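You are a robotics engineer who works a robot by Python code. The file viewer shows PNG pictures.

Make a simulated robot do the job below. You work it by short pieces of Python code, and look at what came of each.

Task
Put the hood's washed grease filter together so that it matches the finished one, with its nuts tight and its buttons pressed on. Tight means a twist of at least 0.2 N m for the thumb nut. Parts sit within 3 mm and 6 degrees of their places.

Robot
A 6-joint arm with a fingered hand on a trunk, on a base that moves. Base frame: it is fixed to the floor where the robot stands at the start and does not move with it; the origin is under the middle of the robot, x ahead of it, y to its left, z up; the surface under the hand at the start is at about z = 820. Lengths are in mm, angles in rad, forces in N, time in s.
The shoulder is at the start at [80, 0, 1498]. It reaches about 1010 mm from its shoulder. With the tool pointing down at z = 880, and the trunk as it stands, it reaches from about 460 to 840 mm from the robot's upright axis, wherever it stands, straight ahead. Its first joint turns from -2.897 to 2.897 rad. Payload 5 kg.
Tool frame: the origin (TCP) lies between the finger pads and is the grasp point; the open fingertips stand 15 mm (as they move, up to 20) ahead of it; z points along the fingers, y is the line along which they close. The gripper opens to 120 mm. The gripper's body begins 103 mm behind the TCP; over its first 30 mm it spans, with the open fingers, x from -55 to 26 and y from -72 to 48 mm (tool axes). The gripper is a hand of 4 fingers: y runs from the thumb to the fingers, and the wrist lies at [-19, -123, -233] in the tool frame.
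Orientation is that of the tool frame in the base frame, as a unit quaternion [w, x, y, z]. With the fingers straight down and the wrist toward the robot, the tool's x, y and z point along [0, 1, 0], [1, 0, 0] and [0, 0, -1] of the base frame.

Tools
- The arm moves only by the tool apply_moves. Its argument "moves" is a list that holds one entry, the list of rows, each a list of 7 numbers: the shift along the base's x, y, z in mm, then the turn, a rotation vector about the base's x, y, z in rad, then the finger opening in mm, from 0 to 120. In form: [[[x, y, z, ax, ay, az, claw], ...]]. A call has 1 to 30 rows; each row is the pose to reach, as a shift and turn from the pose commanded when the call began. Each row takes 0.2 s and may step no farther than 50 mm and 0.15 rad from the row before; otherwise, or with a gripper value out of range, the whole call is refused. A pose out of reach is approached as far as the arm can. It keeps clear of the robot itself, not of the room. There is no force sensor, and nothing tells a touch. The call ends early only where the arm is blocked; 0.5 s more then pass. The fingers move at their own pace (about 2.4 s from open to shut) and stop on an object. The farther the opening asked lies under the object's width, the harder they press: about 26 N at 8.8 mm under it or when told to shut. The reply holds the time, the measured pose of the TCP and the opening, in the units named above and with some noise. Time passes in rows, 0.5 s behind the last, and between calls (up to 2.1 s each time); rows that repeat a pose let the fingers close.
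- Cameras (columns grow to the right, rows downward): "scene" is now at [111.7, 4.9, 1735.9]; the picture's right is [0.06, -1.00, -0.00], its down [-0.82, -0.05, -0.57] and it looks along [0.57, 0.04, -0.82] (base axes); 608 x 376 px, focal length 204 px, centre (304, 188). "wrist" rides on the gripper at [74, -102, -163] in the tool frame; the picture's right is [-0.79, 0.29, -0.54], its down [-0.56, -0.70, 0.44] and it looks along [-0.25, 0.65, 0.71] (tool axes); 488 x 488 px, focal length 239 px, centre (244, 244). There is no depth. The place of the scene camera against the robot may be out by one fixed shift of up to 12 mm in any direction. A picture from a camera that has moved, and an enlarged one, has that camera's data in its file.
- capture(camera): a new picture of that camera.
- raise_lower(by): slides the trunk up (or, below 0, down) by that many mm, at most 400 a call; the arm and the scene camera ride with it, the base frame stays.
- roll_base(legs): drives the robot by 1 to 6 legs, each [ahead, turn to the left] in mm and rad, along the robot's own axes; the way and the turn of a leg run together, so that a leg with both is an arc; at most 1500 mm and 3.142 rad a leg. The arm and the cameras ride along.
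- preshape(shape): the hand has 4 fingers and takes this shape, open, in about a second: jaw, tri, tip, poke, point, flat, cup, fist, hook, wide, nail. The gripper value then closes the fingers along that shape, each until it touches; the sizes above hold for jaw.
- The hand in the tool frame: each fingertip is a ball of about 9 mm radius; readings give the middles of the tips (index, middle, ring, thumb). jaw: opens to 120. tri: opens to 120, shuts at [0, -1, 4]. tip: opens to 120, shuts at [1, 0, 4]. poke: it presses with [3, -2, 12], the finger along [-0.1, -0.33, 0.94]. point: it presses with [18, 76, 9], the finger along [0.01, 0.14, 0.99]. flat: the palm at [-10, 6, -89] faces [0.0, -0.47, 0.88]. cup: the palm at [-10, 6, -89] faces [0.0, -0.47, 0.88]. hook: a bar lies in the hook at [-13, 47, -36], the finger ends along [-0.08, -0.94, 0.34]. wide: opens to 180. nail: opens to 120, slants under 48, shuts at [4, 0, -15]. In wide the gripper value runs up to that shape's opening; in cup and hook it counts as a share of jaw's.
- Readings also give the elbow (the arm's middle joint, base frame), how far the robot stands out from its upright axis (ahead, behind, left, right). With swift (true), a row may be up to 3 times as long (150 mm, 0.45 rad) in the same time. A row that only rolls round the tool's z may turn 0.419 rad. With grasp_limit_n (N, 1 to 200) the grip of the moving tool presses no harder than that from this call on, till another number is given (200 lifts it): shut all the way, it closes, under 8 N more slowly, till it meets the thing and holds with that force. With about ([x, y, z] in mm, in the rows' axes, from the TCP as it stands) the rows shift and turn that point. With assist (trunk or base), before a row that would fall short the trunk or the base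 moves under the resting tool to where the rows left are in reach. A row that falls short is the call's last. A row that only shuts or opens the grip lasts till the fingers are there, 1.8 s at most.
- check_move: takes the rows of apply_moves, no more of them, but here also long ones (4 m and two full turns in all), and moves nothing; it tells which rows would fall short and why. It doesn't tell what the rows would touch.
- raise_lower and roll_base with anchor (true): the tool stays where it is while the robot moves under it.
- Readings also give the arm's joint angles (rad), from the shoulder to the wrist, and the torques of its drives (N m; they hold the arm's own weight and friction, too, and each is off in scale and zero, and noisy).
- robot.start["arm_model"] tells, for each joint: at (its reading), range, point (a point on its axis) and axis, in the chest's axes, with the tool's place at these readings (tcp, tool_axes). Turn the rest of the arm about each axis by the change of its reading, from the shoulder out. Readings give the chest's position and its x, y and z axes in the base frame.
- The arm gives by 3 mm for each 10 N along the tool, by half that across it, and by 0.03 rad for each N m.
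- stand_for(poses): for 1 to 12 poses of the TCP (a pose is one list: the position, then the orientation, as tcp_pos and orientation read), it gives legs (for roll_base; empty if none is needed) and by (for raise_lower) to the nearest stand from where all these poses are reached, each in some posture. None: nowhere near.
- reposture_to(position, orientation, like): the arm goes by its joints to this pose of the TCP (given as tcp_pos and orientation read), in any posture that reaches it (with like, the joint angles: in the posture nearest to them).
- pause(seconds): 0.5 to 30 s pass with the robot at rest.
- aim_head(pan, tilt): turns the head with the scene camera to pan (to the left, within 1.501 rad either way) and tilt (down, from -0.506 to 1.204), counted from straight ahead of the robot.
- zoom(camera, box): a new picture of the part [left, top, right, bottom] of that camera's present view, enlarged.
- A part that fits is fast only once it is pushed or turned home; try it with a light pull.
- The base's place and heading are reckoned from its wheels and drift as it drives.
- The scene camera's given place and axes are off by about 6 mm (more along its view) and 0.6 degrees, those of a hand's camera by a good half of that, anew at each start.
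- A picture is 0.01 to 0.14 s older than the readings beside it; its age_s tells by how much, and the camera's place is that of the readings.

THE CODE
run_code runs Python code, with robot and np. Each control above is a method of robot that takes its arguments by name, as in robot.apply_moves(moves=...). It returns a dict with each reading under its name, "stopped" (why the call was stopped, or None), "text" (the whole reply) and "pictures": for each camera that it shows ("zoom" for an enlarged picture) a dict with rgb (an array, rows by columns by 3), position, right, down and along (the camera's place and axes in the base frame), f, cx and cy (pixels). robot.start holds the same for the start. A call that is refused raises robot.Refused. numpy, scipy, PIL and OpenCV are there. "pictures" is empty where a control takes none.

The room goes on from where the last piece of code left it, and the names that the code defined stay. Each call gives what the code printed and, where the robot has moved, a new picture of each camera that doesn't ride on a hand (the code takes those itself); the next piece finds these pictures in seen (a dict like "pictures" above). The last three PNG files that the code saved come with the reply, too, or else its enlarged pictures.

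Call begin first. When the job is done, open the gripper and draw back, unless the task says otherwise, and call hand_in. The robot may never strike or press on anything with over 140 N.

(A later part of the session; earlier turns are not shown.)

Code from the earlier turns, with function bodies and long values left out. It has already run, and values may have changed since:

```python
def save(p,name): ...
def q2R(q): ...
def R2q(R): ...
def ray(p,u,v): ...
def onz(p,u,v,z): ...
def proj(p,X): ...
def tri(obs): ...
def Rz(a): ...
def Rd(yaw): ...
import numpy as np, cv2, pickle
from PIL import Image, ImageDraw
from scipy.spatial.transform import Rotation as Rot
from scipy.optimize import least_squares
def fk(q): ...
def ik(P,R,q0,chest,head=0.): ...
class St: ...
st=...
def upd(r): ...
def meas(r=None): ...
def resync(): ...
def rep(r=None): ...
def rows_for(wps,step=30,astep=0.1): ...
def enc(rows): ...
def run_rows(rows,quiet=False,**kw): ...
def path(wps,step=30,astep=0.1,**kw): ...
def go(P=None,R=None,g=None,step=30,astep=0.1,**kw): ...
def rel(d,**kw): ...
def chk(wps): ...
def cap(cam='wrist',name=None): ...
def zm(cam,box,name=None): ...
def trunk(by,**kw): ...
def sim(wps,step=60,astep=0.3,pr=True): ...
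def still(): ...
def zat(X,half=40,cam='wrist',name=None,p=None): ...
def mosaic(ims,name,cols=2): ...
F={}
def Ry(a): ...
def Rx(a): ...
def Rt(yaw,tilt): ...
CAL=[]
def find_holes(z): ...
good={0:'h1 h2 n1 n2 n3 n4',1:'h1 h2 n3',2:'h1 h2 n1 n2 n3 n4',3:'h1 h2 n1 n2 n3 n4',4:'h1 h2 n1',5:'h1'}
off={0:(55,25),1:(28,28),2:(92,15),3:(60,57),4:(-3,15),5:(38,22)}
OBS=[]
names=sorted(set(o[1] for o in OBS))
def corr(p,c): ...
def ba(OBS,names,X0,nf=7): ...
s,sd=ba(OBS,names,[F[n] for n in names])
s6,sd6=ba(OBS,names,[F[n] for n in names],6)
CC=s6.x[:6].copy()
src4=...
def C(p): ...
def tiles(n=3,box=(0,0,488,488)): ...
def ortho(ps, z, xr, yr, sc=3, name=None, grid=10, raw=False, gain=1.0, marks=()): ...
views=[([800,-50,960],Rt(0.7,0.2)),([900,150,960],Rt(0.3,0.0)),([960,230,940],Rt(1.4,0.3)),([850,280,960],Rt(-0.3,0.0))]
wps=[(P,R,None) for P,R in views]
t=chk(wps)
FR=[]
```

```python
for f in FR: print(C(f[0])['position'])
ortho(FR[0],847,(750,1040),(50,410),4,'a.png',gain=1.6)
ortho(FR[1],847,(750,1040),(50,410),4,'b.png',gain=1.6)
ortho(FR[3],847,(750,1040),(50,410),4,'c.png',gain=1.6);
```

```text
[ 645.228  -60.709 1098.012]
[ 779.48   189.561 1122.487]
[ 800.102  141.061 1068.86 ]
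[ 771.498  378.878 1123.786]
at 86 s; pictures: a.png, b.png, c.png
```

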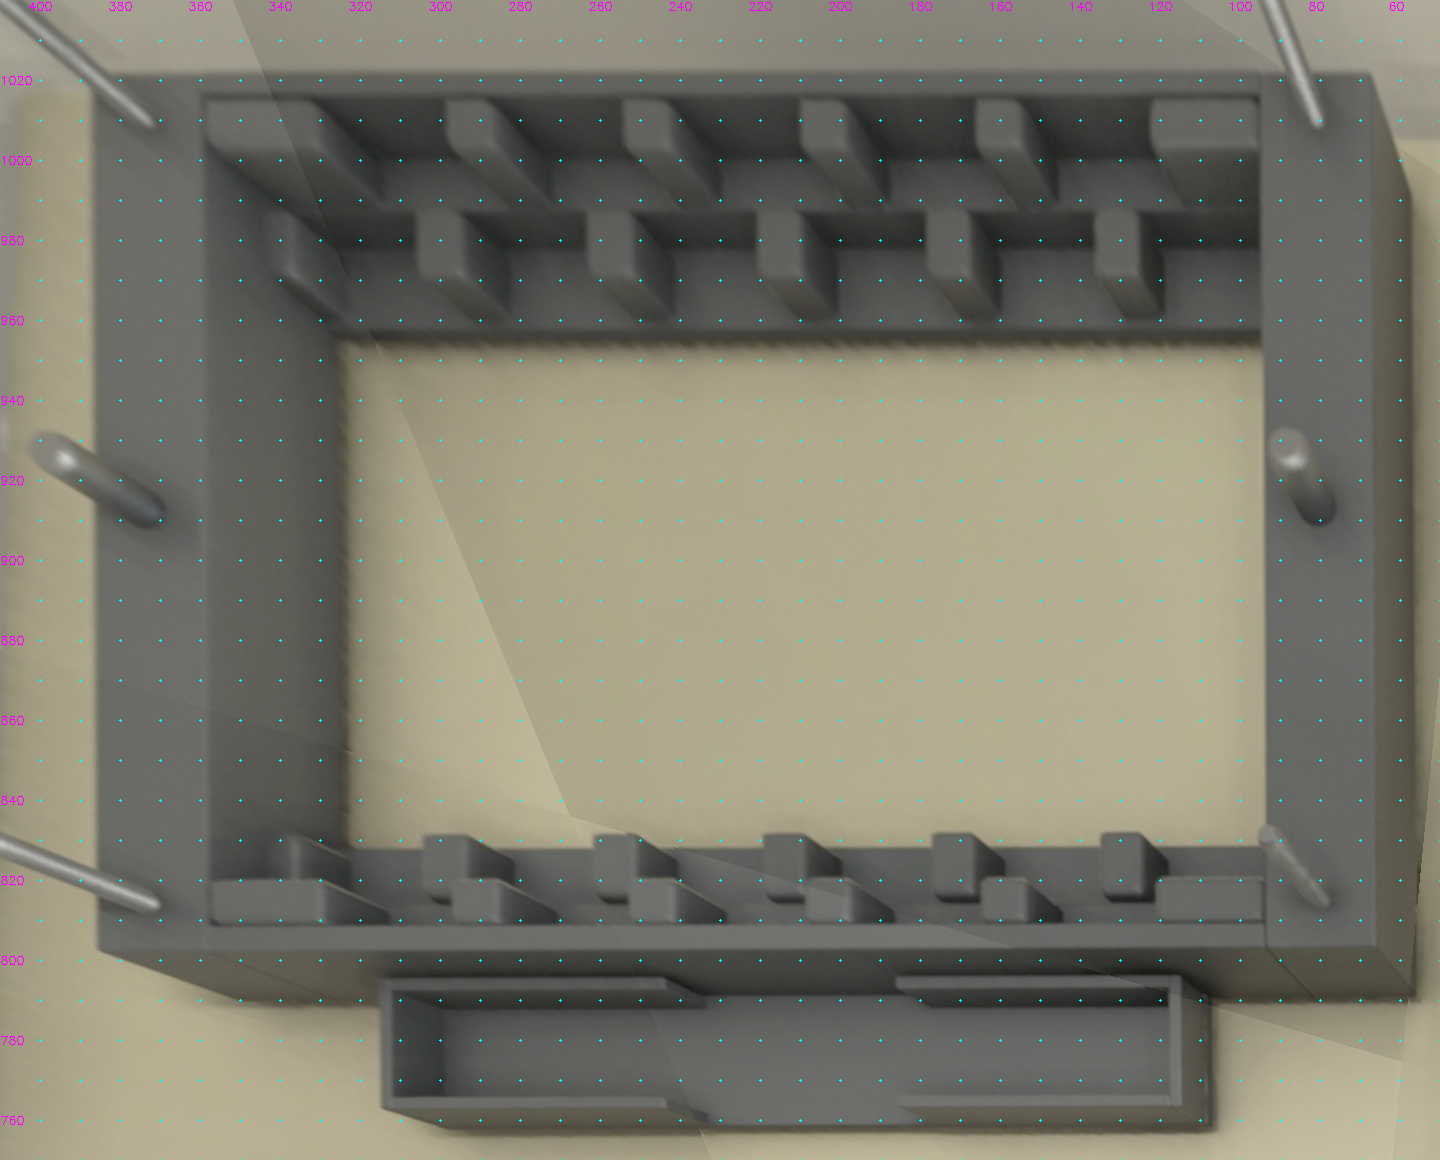

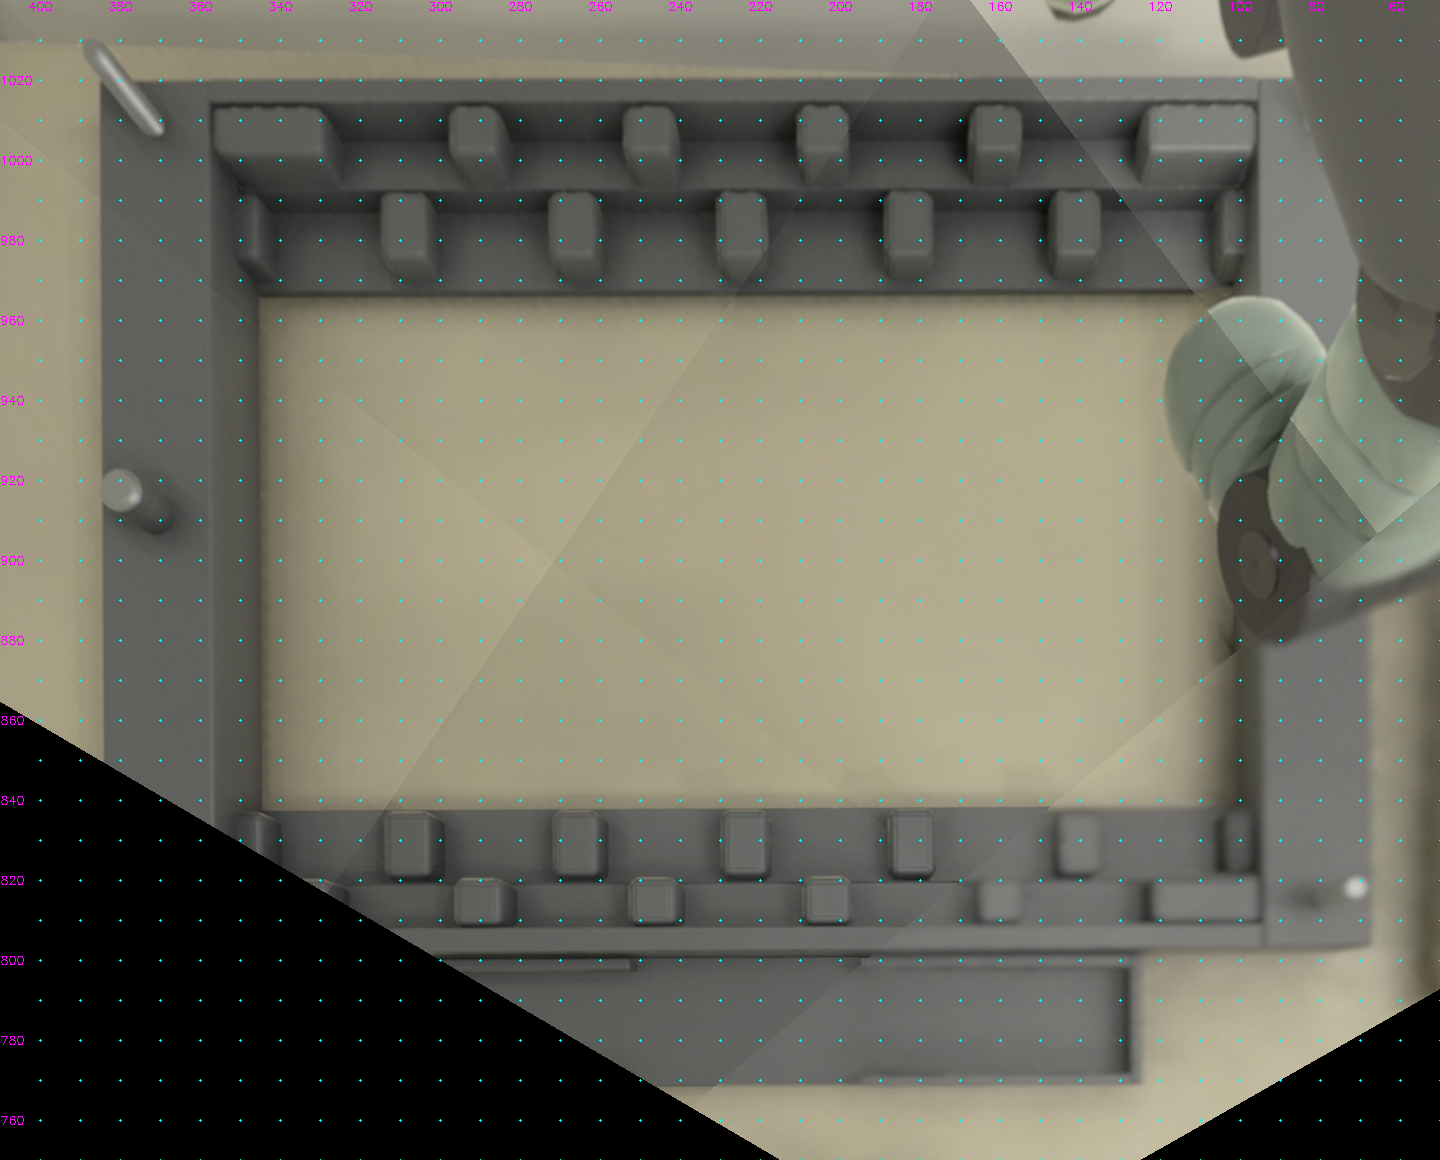

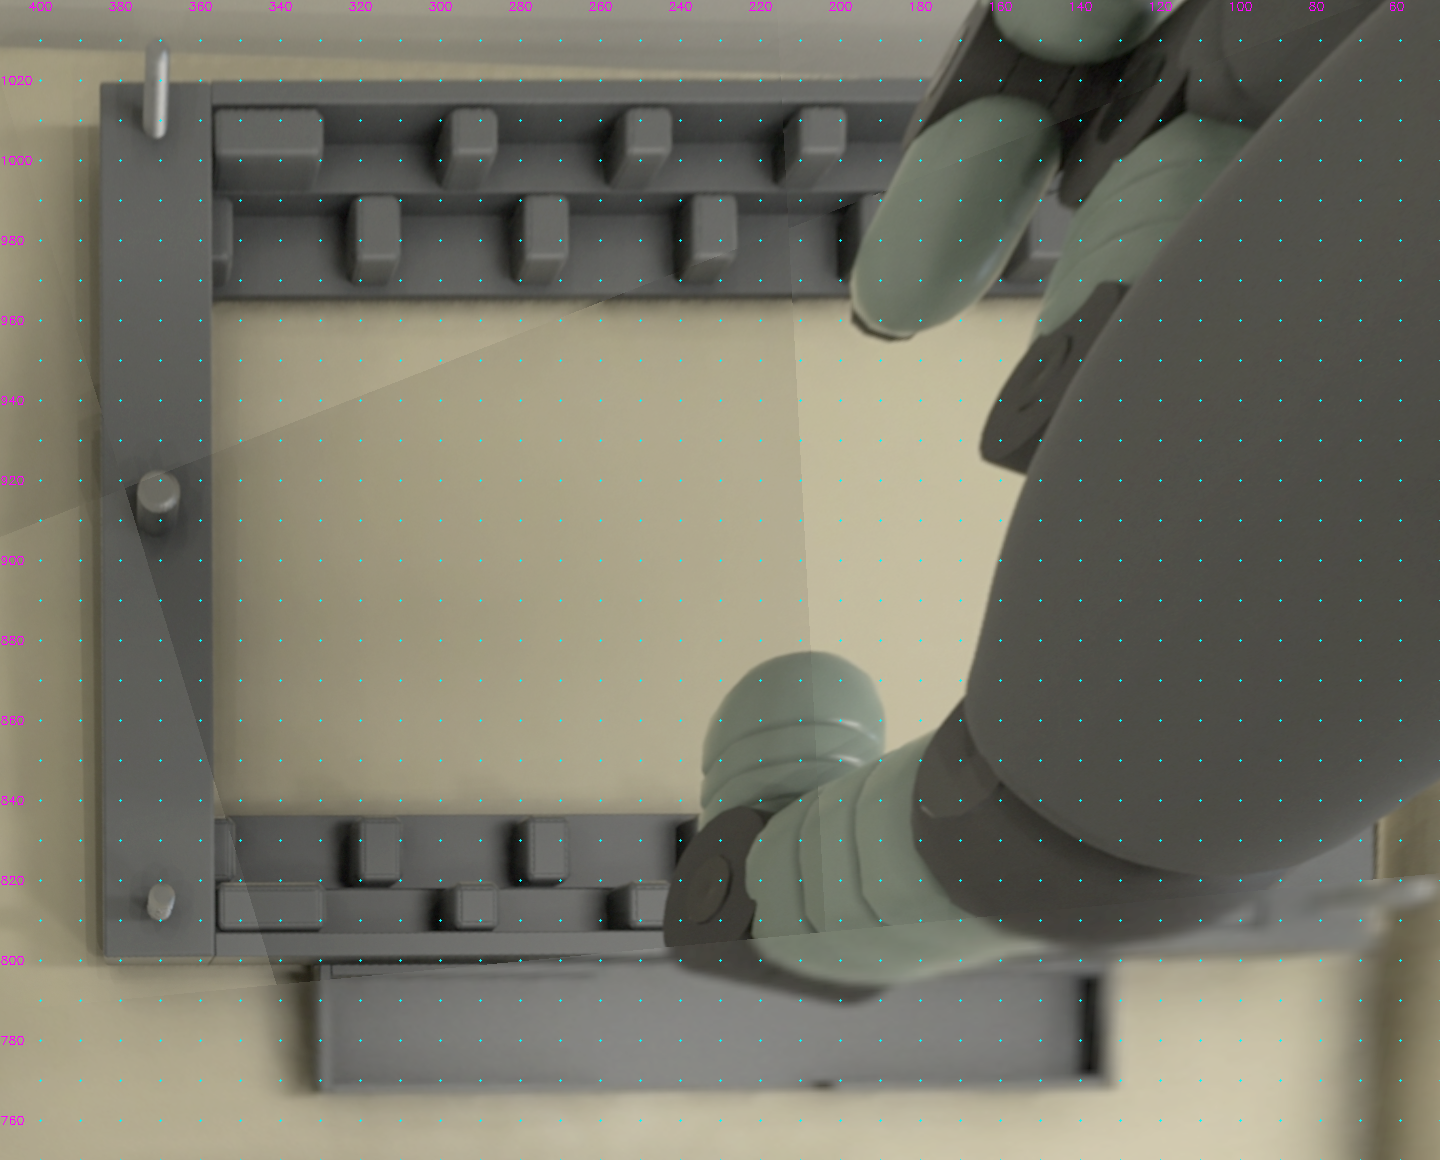

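```python
views=[([880,-200,960],Rt(-0.45,0.0)),([850,-330,950],Rt(0.35,0.1)),([720,-330,950],Rt(0.1,0.1))]
wps=[([850,0,980],Rt(-0.3,0),None)]+[(P,R,None) for P,R in views]
t=chk(wps);print(t); sim(wps,150,0.5)
TR=[]
if t.startswith('every'):
  go(*wps[0][:2],step=40,quiet=True)
  for P,R in views:
    go(P,R,step=40,quiet=True); still(); p=cap(); TR.append([p]+tiles(4)); print(C(p)['position'])
  for f,n in zip(TR,'abc'): ortho(f,840,(560,1020),(-380,40),3,n+'.png',gain=1.2)
```

```text
every row is in reach
fingertips at the last pose, as now bent (base frame): [[750.0, -323.0, 968.0], [710.0, -342.0, 1006.0], [708.0, -363.0, 1015.0], [683.0, -331.0, 963.0]]
[850. 140. 970.] [-0.2   0.71  0.    1.66 -0.3  -1.78  0.35] 0.0 elb [468. 104. 985.] wr [ 727.  158. 1203.]
[850.   0. 980.] [ 0.05  0.7   0.    1.71 -0.16 -1.79  0.17] 0.0 elb [473.  30. 984.] wr [ 727.   18. 1213.]
[ 865. -100.  970.] [ 0.21  0.74  0.    1.6  -0.1  -1.7   0.12] 0.0 elb [477. -18. 995.] wr [ 744.  -73. 1203.]
[ 880. -200.  960.] [ 0.34  0.81  0.    1.41 -0.06 -1.58  0.09] 0.0 elb [ 484.  -65. 1018.] wr [ 761. -164. 1193.]
[ 865. -265.  955.] [ 0.53  0.84  0.    1.31  0.29 -1.51 -0.4 ] 0.0 elb [ 466. -123. 1028.] wr [ 730. -276. 1182.]
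[ 850. -330.  950.] [ 0.68  0.99  0.    0.97  0.6  -1.51 -0.94] 0.0 elb [ 462. -184. 1079.] wr [ 719. -390. 1171.]
[ 720. -330.  950.] [ 0.8   0.68  0.    1.61  0.56 -1.73 -0.65] 0.0 elb [ 380. -160.  976.] wr [ 577. -362. 1170.]
[ 816.75   -91.107 1123.789]
[ 712.347 -297.678 1101.097]
[ 594.289 -268.134 1102.075]
at 96 s; pictures: scene, a.png, b.png, c.png
```

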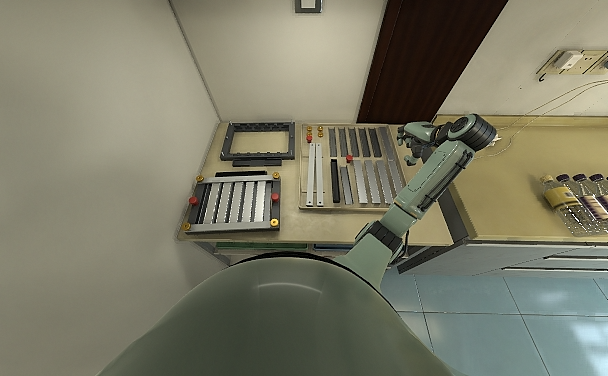

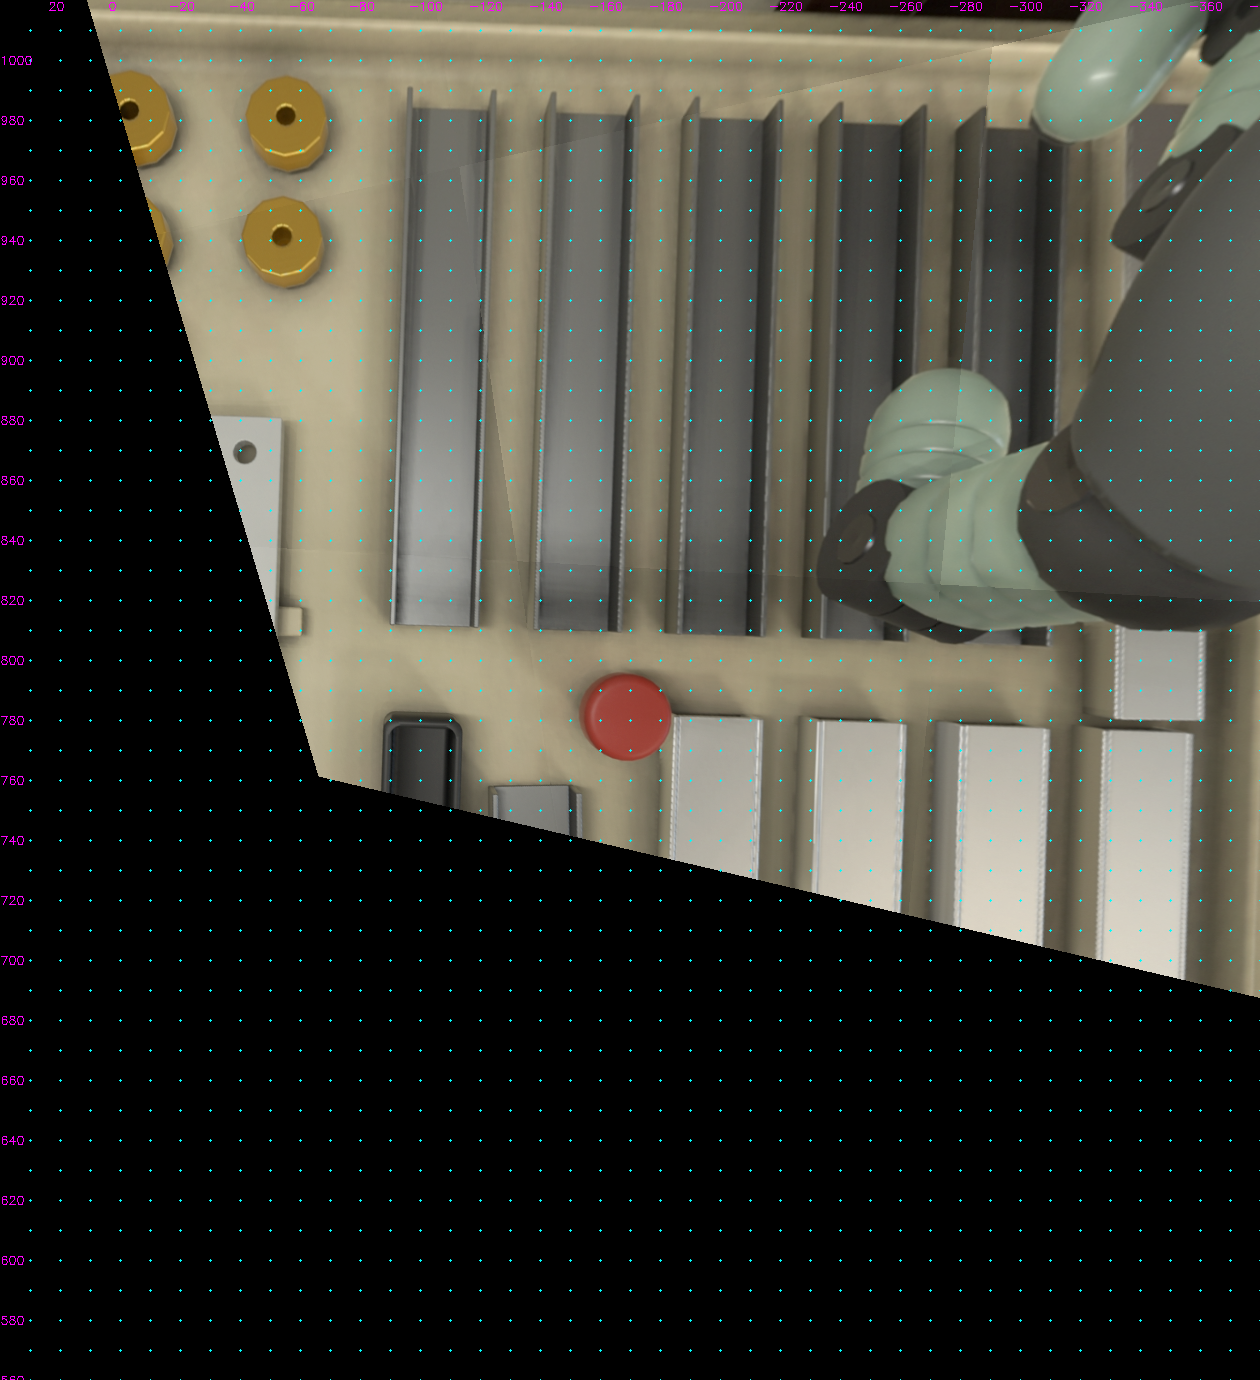

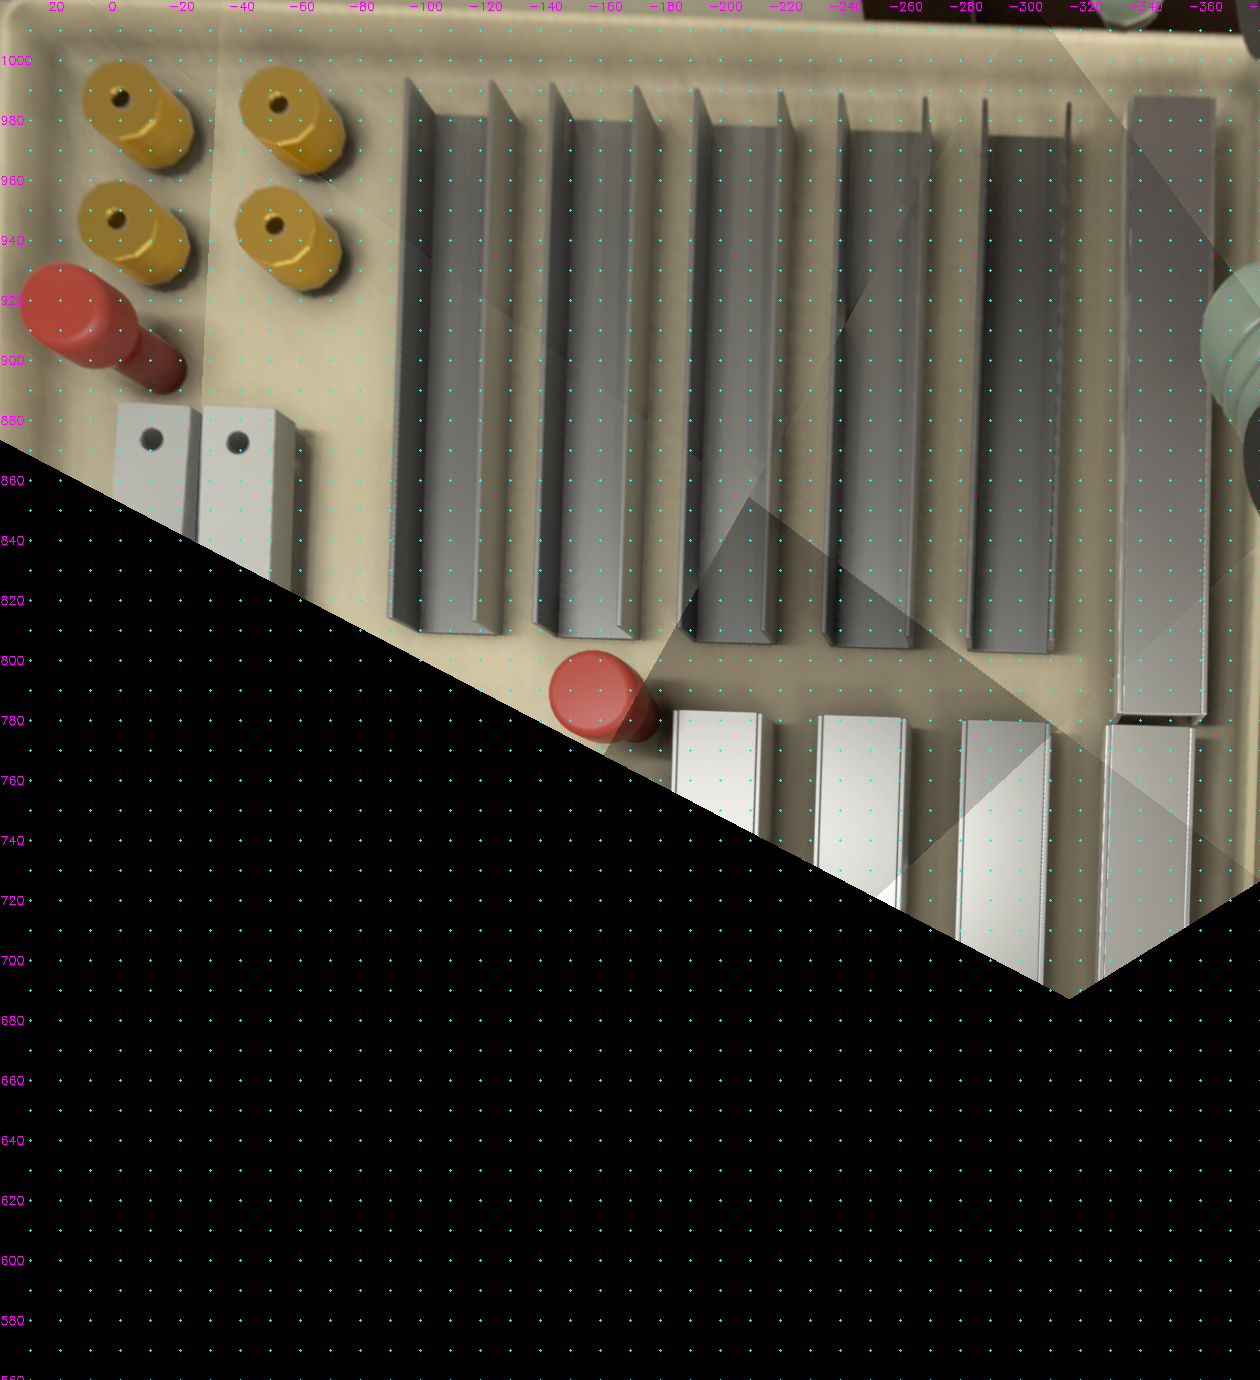

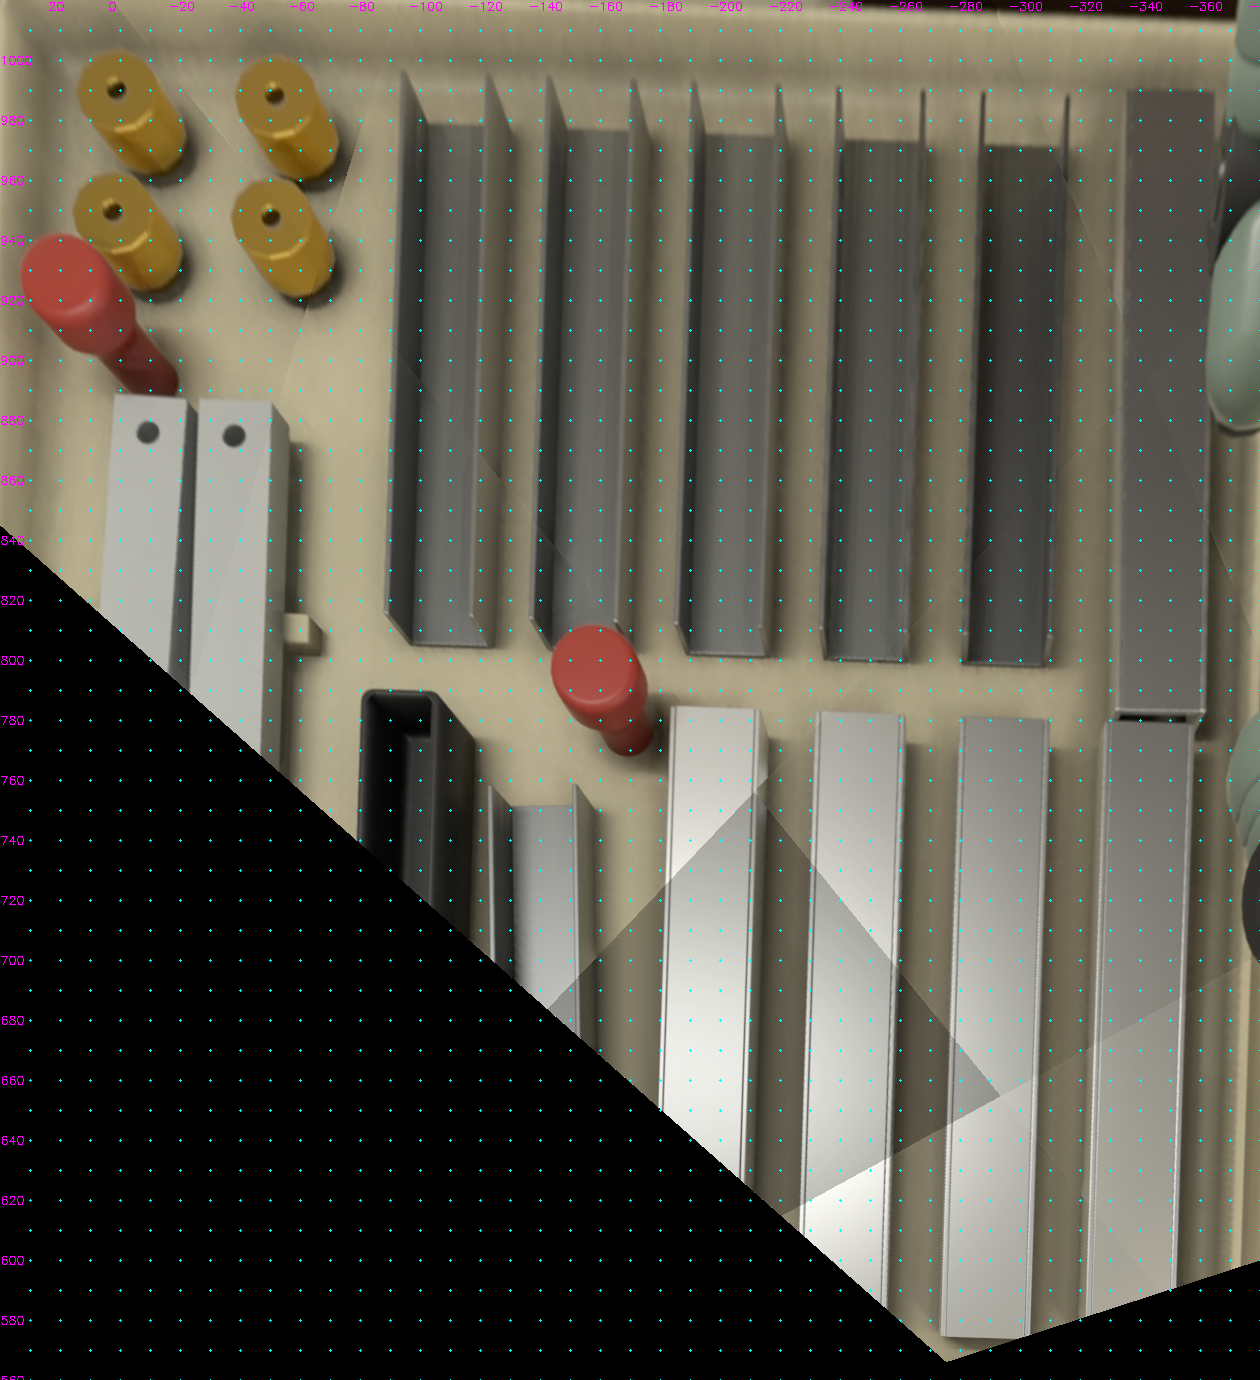

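```python
head=seen['scene']['position']; print(head)
chest=np.array(st.last['chest position']); q0=np.array(st.last['joint angles'])
rng=np.random.default_rng(0); res=[]
for k in range(300):
    P=np.array([rng.uniform(500,700),rng.uniform(-350,100),rng.uniform(1150,1400)])
    d=P-head; d/=np.linalg.norm(d)
    x=-d
    a=rng.uniform(0,2*np.pi); u=np.cross(x,[0,0,1]);u/=np.linalg.norm(u);v=np.cross(x,u)
    z=np.cos(a)*u+np.sin(a)*v; R=np.stack([x,np.cross(z,x),z],1)
    q,e,pts=ik(P,R,q0,chest)
    if e<0.1: res.append((np.linalg.norm(P-head),P,R,q,pts))
res.sort(key=lambda r:r[0])
for r_ in res[:12]: print(round(r_[0]),r_[1].round(0),r_[2][:,2].round(2),r_[3].round(2),r_[4][3].round(0),r_[4][5].round(0))
```

```text
[ 211.1   41.1 1504.9]
312 [ 503.   39. 1395.] [0.1  0.96 0.25] [ 0.61  0.4   0.    2.43  2.05 -0.84  0.13] [339. -71. 909.] [ 456. -153. 1220.]
325 [ 509.   14. 1377.] [ 0.39 -0.02  0.92] [-0.36  0.13  0.    2.53  1.13  0.83  0.05] [265.  72. 870.] [ 446.  139. 1153.]
336 [ 507.   94. 1354.] [-0.44  0.65 -0.63] [ 0.42  1.01  0.    1.97  2.2  -1.79  0.33] [ 515. -107. 1085.] [ 602. -145. 1413.]
341 [ 523.  -22. 1382.] [0.26 0.95 0.19] [ 0.77  0.43  0.    2.34  2.06 -0.92  0.07] [ 328. -103.  916.] [ 441. -213. 1219.]
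348 [ 530.   88. 1372.] [0.27 0.48 0.83] [-0.16  0.02  0.    2.52  0.76  0.29  0.82] [226.  48. 863.] [ 447.   84. 1122.]
356 [ 535.   -7. 1364.] [-0.19  0.71 -0.68] [ 0.68  1.08  0.    1.88  2.15 -1.85  0.26] [ 474. -197. 1111.] [ 551. -260. 1439.]
358 [ 528.  -33. 1355.] [0.27 0.96 0.1 ] [ 0.83  0.43  0.    2.31  2.06 -1.04  0.1 ] [ 320. -110.  915.] [ 435. -235. 1212.]
364 [ 508.  -21. 1304.] [ 0.1   0.98 -0.15] [ 0.88  0.49  0.    2.26  2.08 -1.36  0.27] [ 324. -133.  927.] [ 430. -261. 1227.]
366 [ 535.  -86. 1390.] [ 0.21 -0.31  0.93] [-0.12  0.38  0.    2.29  1.05  1.08  0.11] [368.  64. 906.] [ 554.   88. 1192.]
391 [ 546.  -13. 1311.] [ 0.46 -0.23  0.86] [-0.36  0.12  0.    2.37  1.09  1.11  0.07] [264.  72. 870.] [ 485.  156. 1117.]
391 [ 502.    3. 1246.] [-0.3   0.83 -0.47] [ 0.73  0.66  0.    2.08  2.15 -1.82  0.39] [ 389. -147.  972.] [ 514. -260. 1269.]
392 [ 579.   96. 1381.] [-0.34  0.53 -0.77] [ 0.33  1.23  0.    1.67  2.07 -1.99  0.11] [ 556.  -88. 1168.] [ 669. -128. 1488.]
at 96 s; pictures: none, as the robot has not moved
```

```python
trunk(200)
head=head+[0,0,200]
P=np.array([540,-30,1520.]); d=P-head; d/=np.linalg.norm(d); x=-d
z=np.array([0.2,0.96,0.]); z-=x*(z@x); z/=np.linalg.norm(z); RV=np.stack([x,np.cross(z,x),z],1)
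wps=[([640,-200,1300],Rx(0.8)@Rt(1.0,0.6),None),(P,RV,None)]
print(chk(wps)); sim(wps,80,0.3)
```

```text
chest [101.6, 41.1, 1466.7] None
t 98.8 tcp [ 720.1 -330.1 1147.7] err [0. 0. 0.] rot [0. 0. 0.] gap 48.5 q [0.794, 0.675, 0.0, 1.616, 0.559, -1.735, -0.646] elb [381.0, -162.6, 1173.8] stop None
every row is in reach
fingertips at the last pose, as now bent (base frame): [[550.0, -47.0, 1552.0], [536.0, -86.0, 1511.0], [550.0, -99.0, 1498.0], [519.0, -42.0, 1492.0]]
[ 700. -298. 1186.] [ 0.88  0.63  0.    1.72  0.87 -1.76 -0.66] 0.0 elb [ 354. -167. 1160.] wr [ 527. -375. 1370.]
[ 680. -265. 1224.] [ 0.95  0.59  0.    1.76  1.17 -1.74 -0.69] 0.0 elb [ 334. -169. 1151.] wr [ 491. -387. 1362.]
[ 660. -233. 1262.] [ 0.99  0.56  0.    1.76  1.46 -1.72 -0.73] 0.0 elb [ 320. -167. 1144.] wr [ 471. -396. 1349.]
[ 640. -200. 1300.] [ 1.    0.54  0.    1.75  1.72 -1.69 -0.78] 0.0 elb [ 314. -162. 1137.] wr [ 467. -397. 1333.]
[ 615. -158. 1355.] [ 0.98  0.53  0.    1.85  1.86 -1.64 -0.53] 0.0 elb [ 315. -156. 1135.] wr [ 463. -373. 1353.]
[ 590. -115. 1410.] [ 0.95  0.5   0.    1.96  1.97 -1.53 -0.3 ] 0.0 elb [ 317. -145. 1129.] wr [ 459. -341. 1371.]
[ 565.  -72. 1465.] [ 0.9   0.48  0.    2.09  2.04 -1.38 -0.09] 0.0 elb [ 320. -131. 1123.] wr [ 455. -300. 1387.]
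[ 540.  -30. 1520.] [ 0.83  0.45  0.    2.24  2.06 -1.19  0.12] 0.0 elb [ 324. -113. 1116.] wr [ 450. -249. 1404.]
at 99 s; pictures: scene
```

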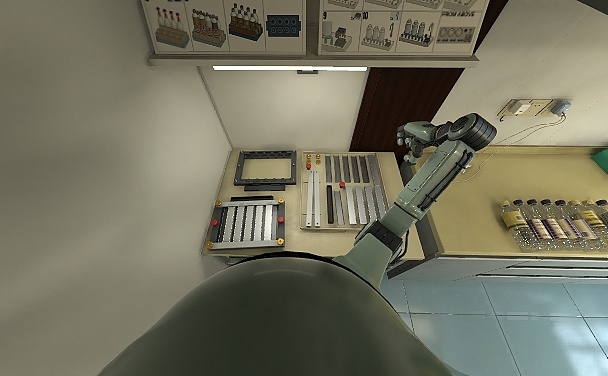

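```python
path(wps,step=40)
robot.aim_head(pan=-0.2,tilt=0.55)
def toolview(z,xplane=3,yr=(-70,70),zr=(-80,20),sc=6):
    P,R=meas(); H=int((zr[1]-zr[0])*sc);W=int((yr[1]-yr[0])*sc)
    Zc=zr[0]+(np.arange(H)+.5)/sc;Y=yr[0]+(np.arange(W)+.5)/sc
    G=np.stack([np.full((H,W),float(xplane)),np.repeat(Y[None],H,0),np.repeat(Zc[:,None],W,1)],-1)@R.T+P
    uv=proj(z,G); out=cv2.remap(z['rgb'],(uv[...,0]-.5).astype(np.float32),(uv[...,1]-.5).astype(np.float32),cv2.INTER_LINEAR)
    out=(255*(out/255.)**(1/1.4)).astype(np.uint8)
    for y in range(yr[0],yr[1],5):
        for zz in range(zr[0],zr[1],5): cv2.circle(out,(int((y-yr[0])*sc),int((zz-zr[0])*sc)),2 if y%10==0 and zz%10==0 else 1,(0,255,255),-1)
    for t in (st.last['fingertips'][0],st.last['fingertips'][3]): cv2.circle(out,(int((t[1]-yr[0])*sc),int((t[2]-zr[0])*sc)),9*sc,(255,0,0),1)
    return out
ims=[]
for g in (34,29):
    path([(None,None,g)]*3,quiet=True); print(st.last['finger_gap'],st.last['fingertips'])
    z=zat(st.P+st.R@[0,0,-25],45,'scene'); ims.append(toolview(z))
upd(robot.preshape(shape='tip')); st.g=120
for g in (34,5):
    path([(None,None,g)]*3,quiet=True); print(st.last['finger_gap'],st.last['fingertips'])
    z=zat(st.P+st.R@[0,0,-25],45,'scene'); ims.append(toolview(z))
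mosaic(ims,'a.png',2)
```

```text
t 103.8 tcp [ 538.4  -29.1 1522.4] err [-1.6  0.9  2.4] rot [ 0.003 -0.     0.001] gap 48.5 q [0.824, 0.447, 0.0, 2.241, 2.056, -1.185, 0.129] elb [324.1, -111.4, 1116.5] stop None
34.1 [[2.8, 26.2, -14.9], [-12.2, -3.9, -54.6], [-32.9, -8.0, -65.2], [2.6, -26.4, -16.6]]
28.3 [[4.4, 24.4, -14.4], [-11.1, -4.8, -56.4], [-33.5, -8.1, -66.2], [2.7, -25.4, -16.6]]
33.4 [[0.8, 25.2, 4.7], [-11.1, -4.2, -55.4], [-33.4, -7.9, -65.6], [-0.4, -26.8, 4.6]]
3.7 [[1.9, 10.1, 5.2], [-12.4, -3.6, -56.9], [-32.7, -8.5, -66.3], [0.3, -10.8, 2.9]]
at 113 s; pictures: scene, a.png
```

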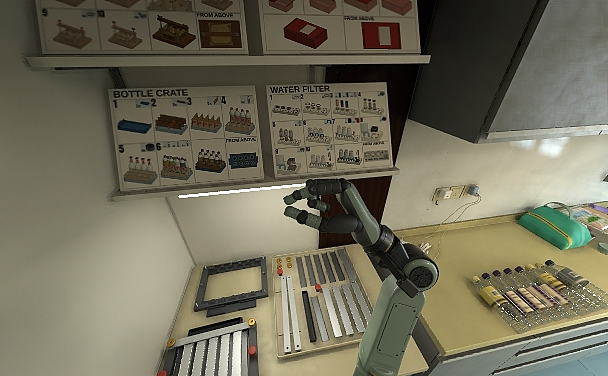

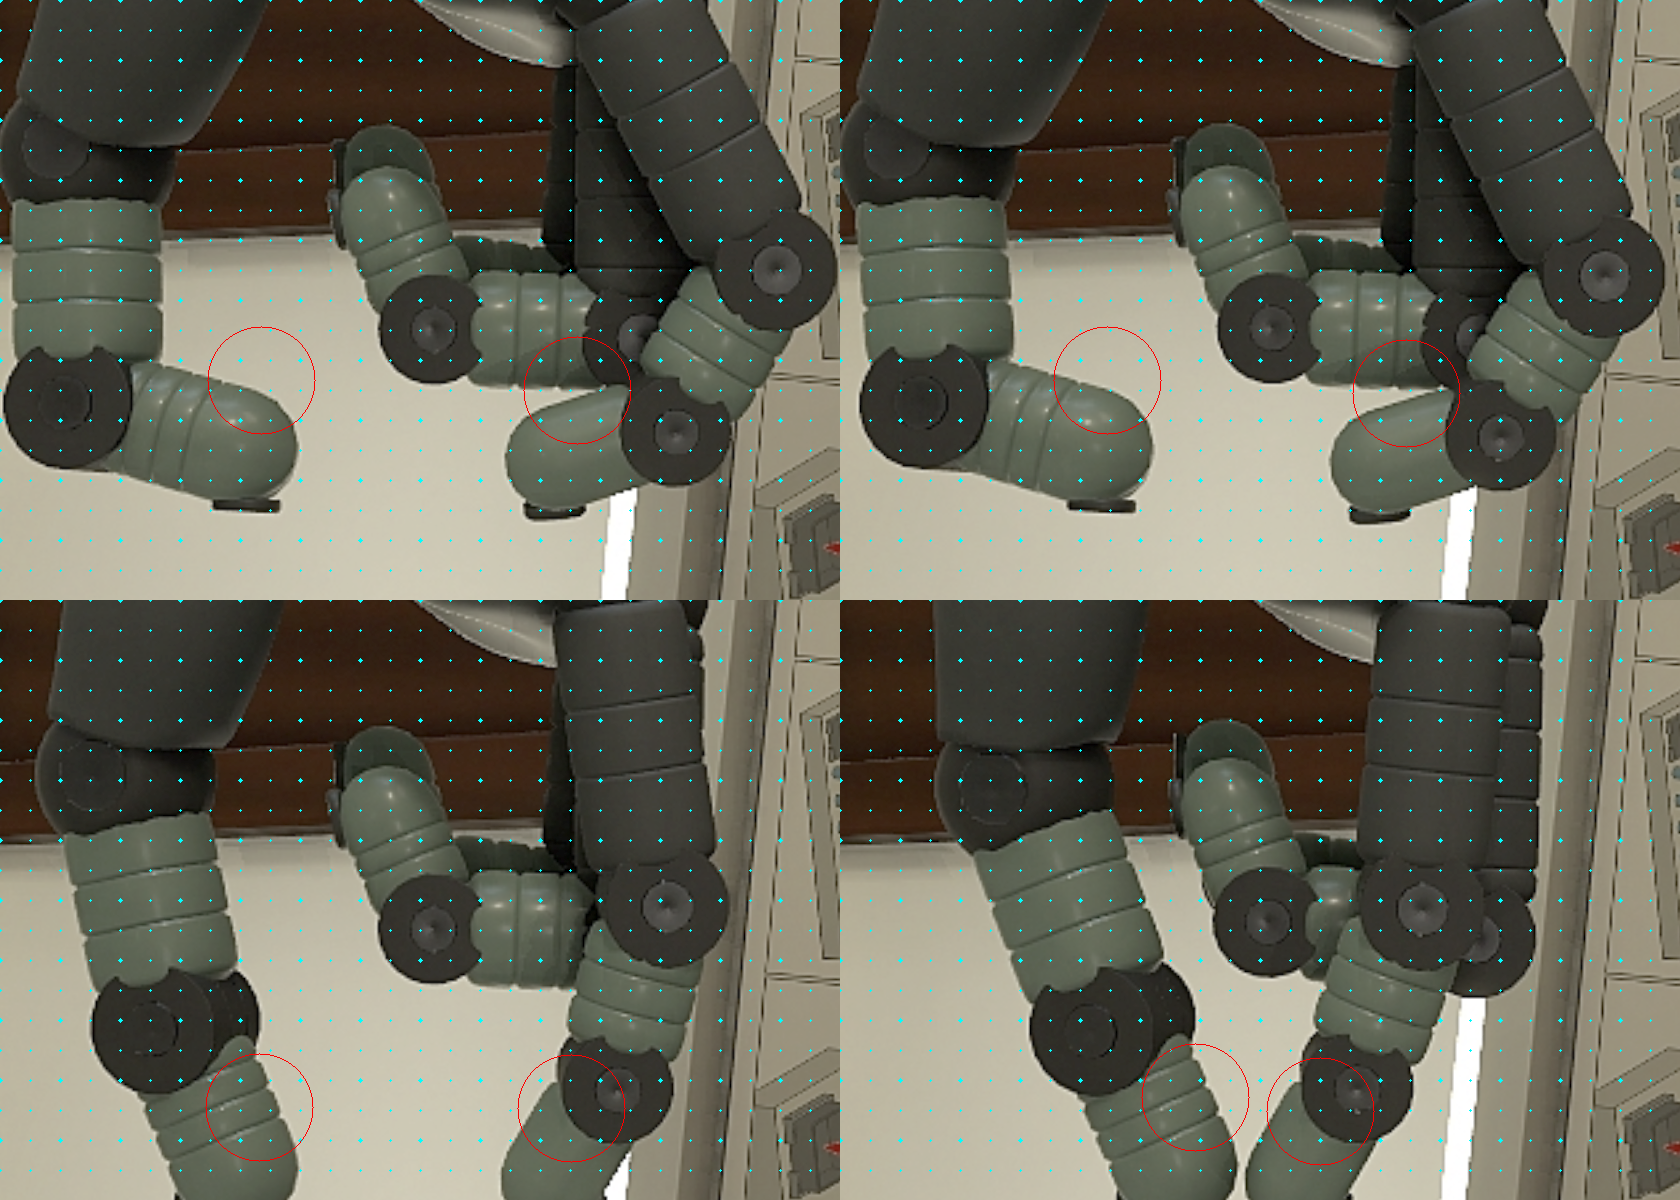

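```python
ims=[]
for g in (0,22,29,34):
    path([(None,None,g)]*3,quiet=True); print(st.last['finger_gap'],st.last['fingertips'])
    z=zat(st.P+st.R@[0,0,5],32,'scene'); ims.append(toolview(z,0,(-55,55),(-25,35),8))
mosaic(ims,'a.png',2)
zm('wrist',[190,200,310,320],'b.png');
```

```text
0.0 [[2.4, 6.0, 5.3], [-12.3, -4.5, -64.2], [-33.5, -7.7, -73.2], [-1.3, -6.7, 3.5]]
20.1 [[0.6, 20.0, 5.0], [-10.8, -4.3, -55.5], [-32.4, -8.1, -66.3], [-0.1, -20.6, 4.4]]
27.0 [[1.2, 23.1, 4.9], [-10.8, -4.3, -55.5], [-32.4, -8.1, -66.3], [-0.1, -24.9, 4.3]]
31.8 [[1.0, 25.3, 5.0], [-10.8, -4.3, -55.5], [-32.4, -8.1, -66.3], [0.6, -26.4, 3.5]]
at 118 s; pictures: scene, a.png, b.png
```

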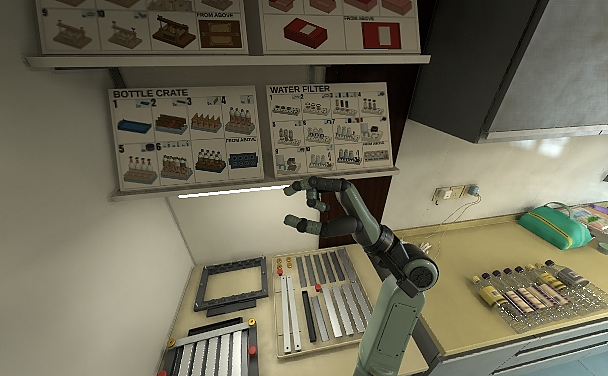

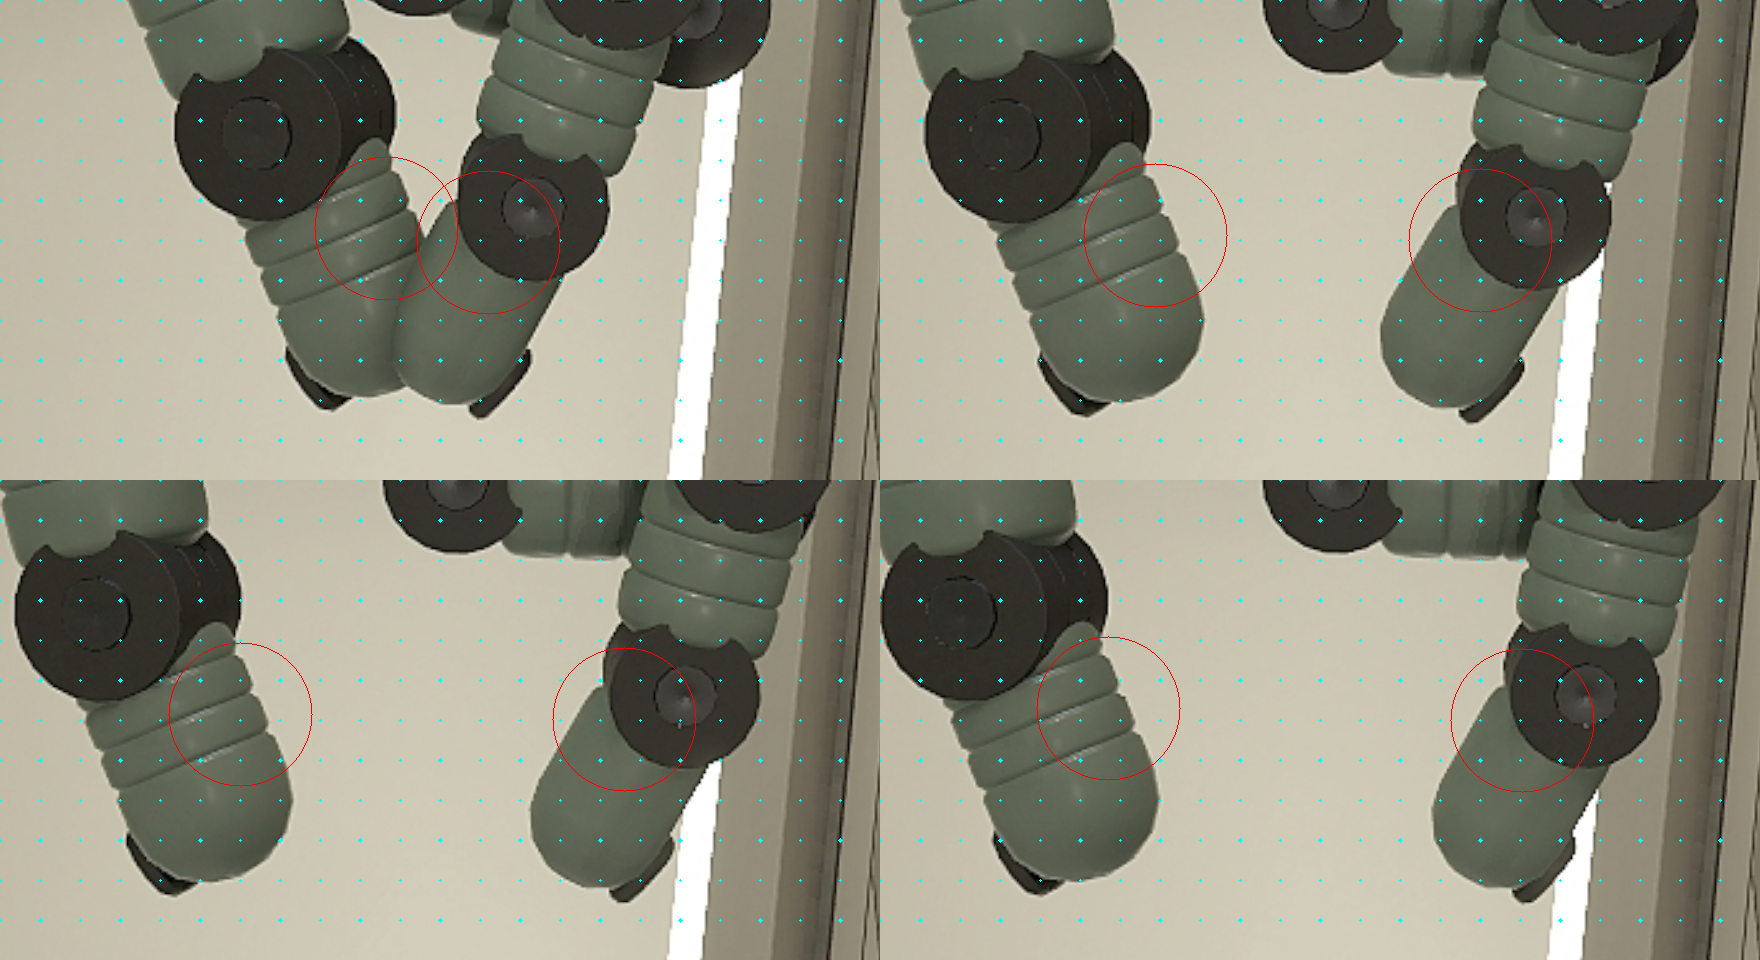

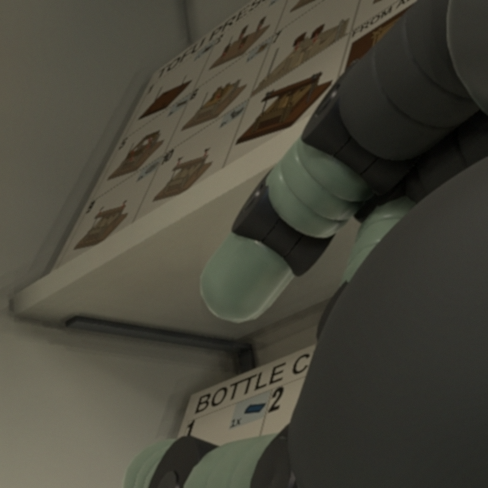

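```python
def vline(obs):
    A=[];b=[]
    for p,u,v in obs:
        o,d=ray(C(p),u,v); n=np.array([-d[1],d[0]]);n/=np.linalg.norm(n); A.append(n);b.append(n@o[:2])
    A=np.array(A);b=np.array(b);x=np.linalg.lstsq(A,b,rcond=None)[0]; return x,A@x-b
print(vline([(FR[0][0],200,92),(FR[0][0],262,8),(FR[1][0],140,110),(FR[1][0],171,10),(FR[3][0],105,140),(FR[3][0],123,10)]))
print(tri([(C(FR[0][0]),190,107),(C(FR[1][0]),128,121),(C(FR[3][0]),102,157)]))
wps=[([640,-200,1300],Rx(0.8)@Rt(1.0,0.6),None),([720,-200,1150],Rt(0.8,0.3),None)]
print(chk(wps)); path(wps,step=40); robot.aim_head(pan=0,tilt=0.9)
mosaic([FR[3][0],FR[1][0]],'a.png')
```

```text
(array([1080.089,  450.275]), array([-3.694,  3.328, -1.971,  2.567,  0.988, -1.255]))
(array([1064.253,  447.286,  818.623]), [6.92, 7.68, 4.27])
every row is in reach
fingertips at the last pose, as now bent (base frame): [[738.0, -180.0, 1152.0], [708.0, -210.0, 1205.0], [718.0, -228.0, 1220.0], [703.0, -219.0, 1142.0]]
t 122.2 tcp [ 720.8 -199.6 1151.1] err [0.8 0.4 1.1] rot [ 0.001 -0.002  0.001] gap 32.1 q [0.707, 0.576, 0.0, 1.752, 0.888, -1.866, -1.101] elb [374.3, -123.6, 1148.0] stop None
at 123 s; pictures: scene, a.png
```

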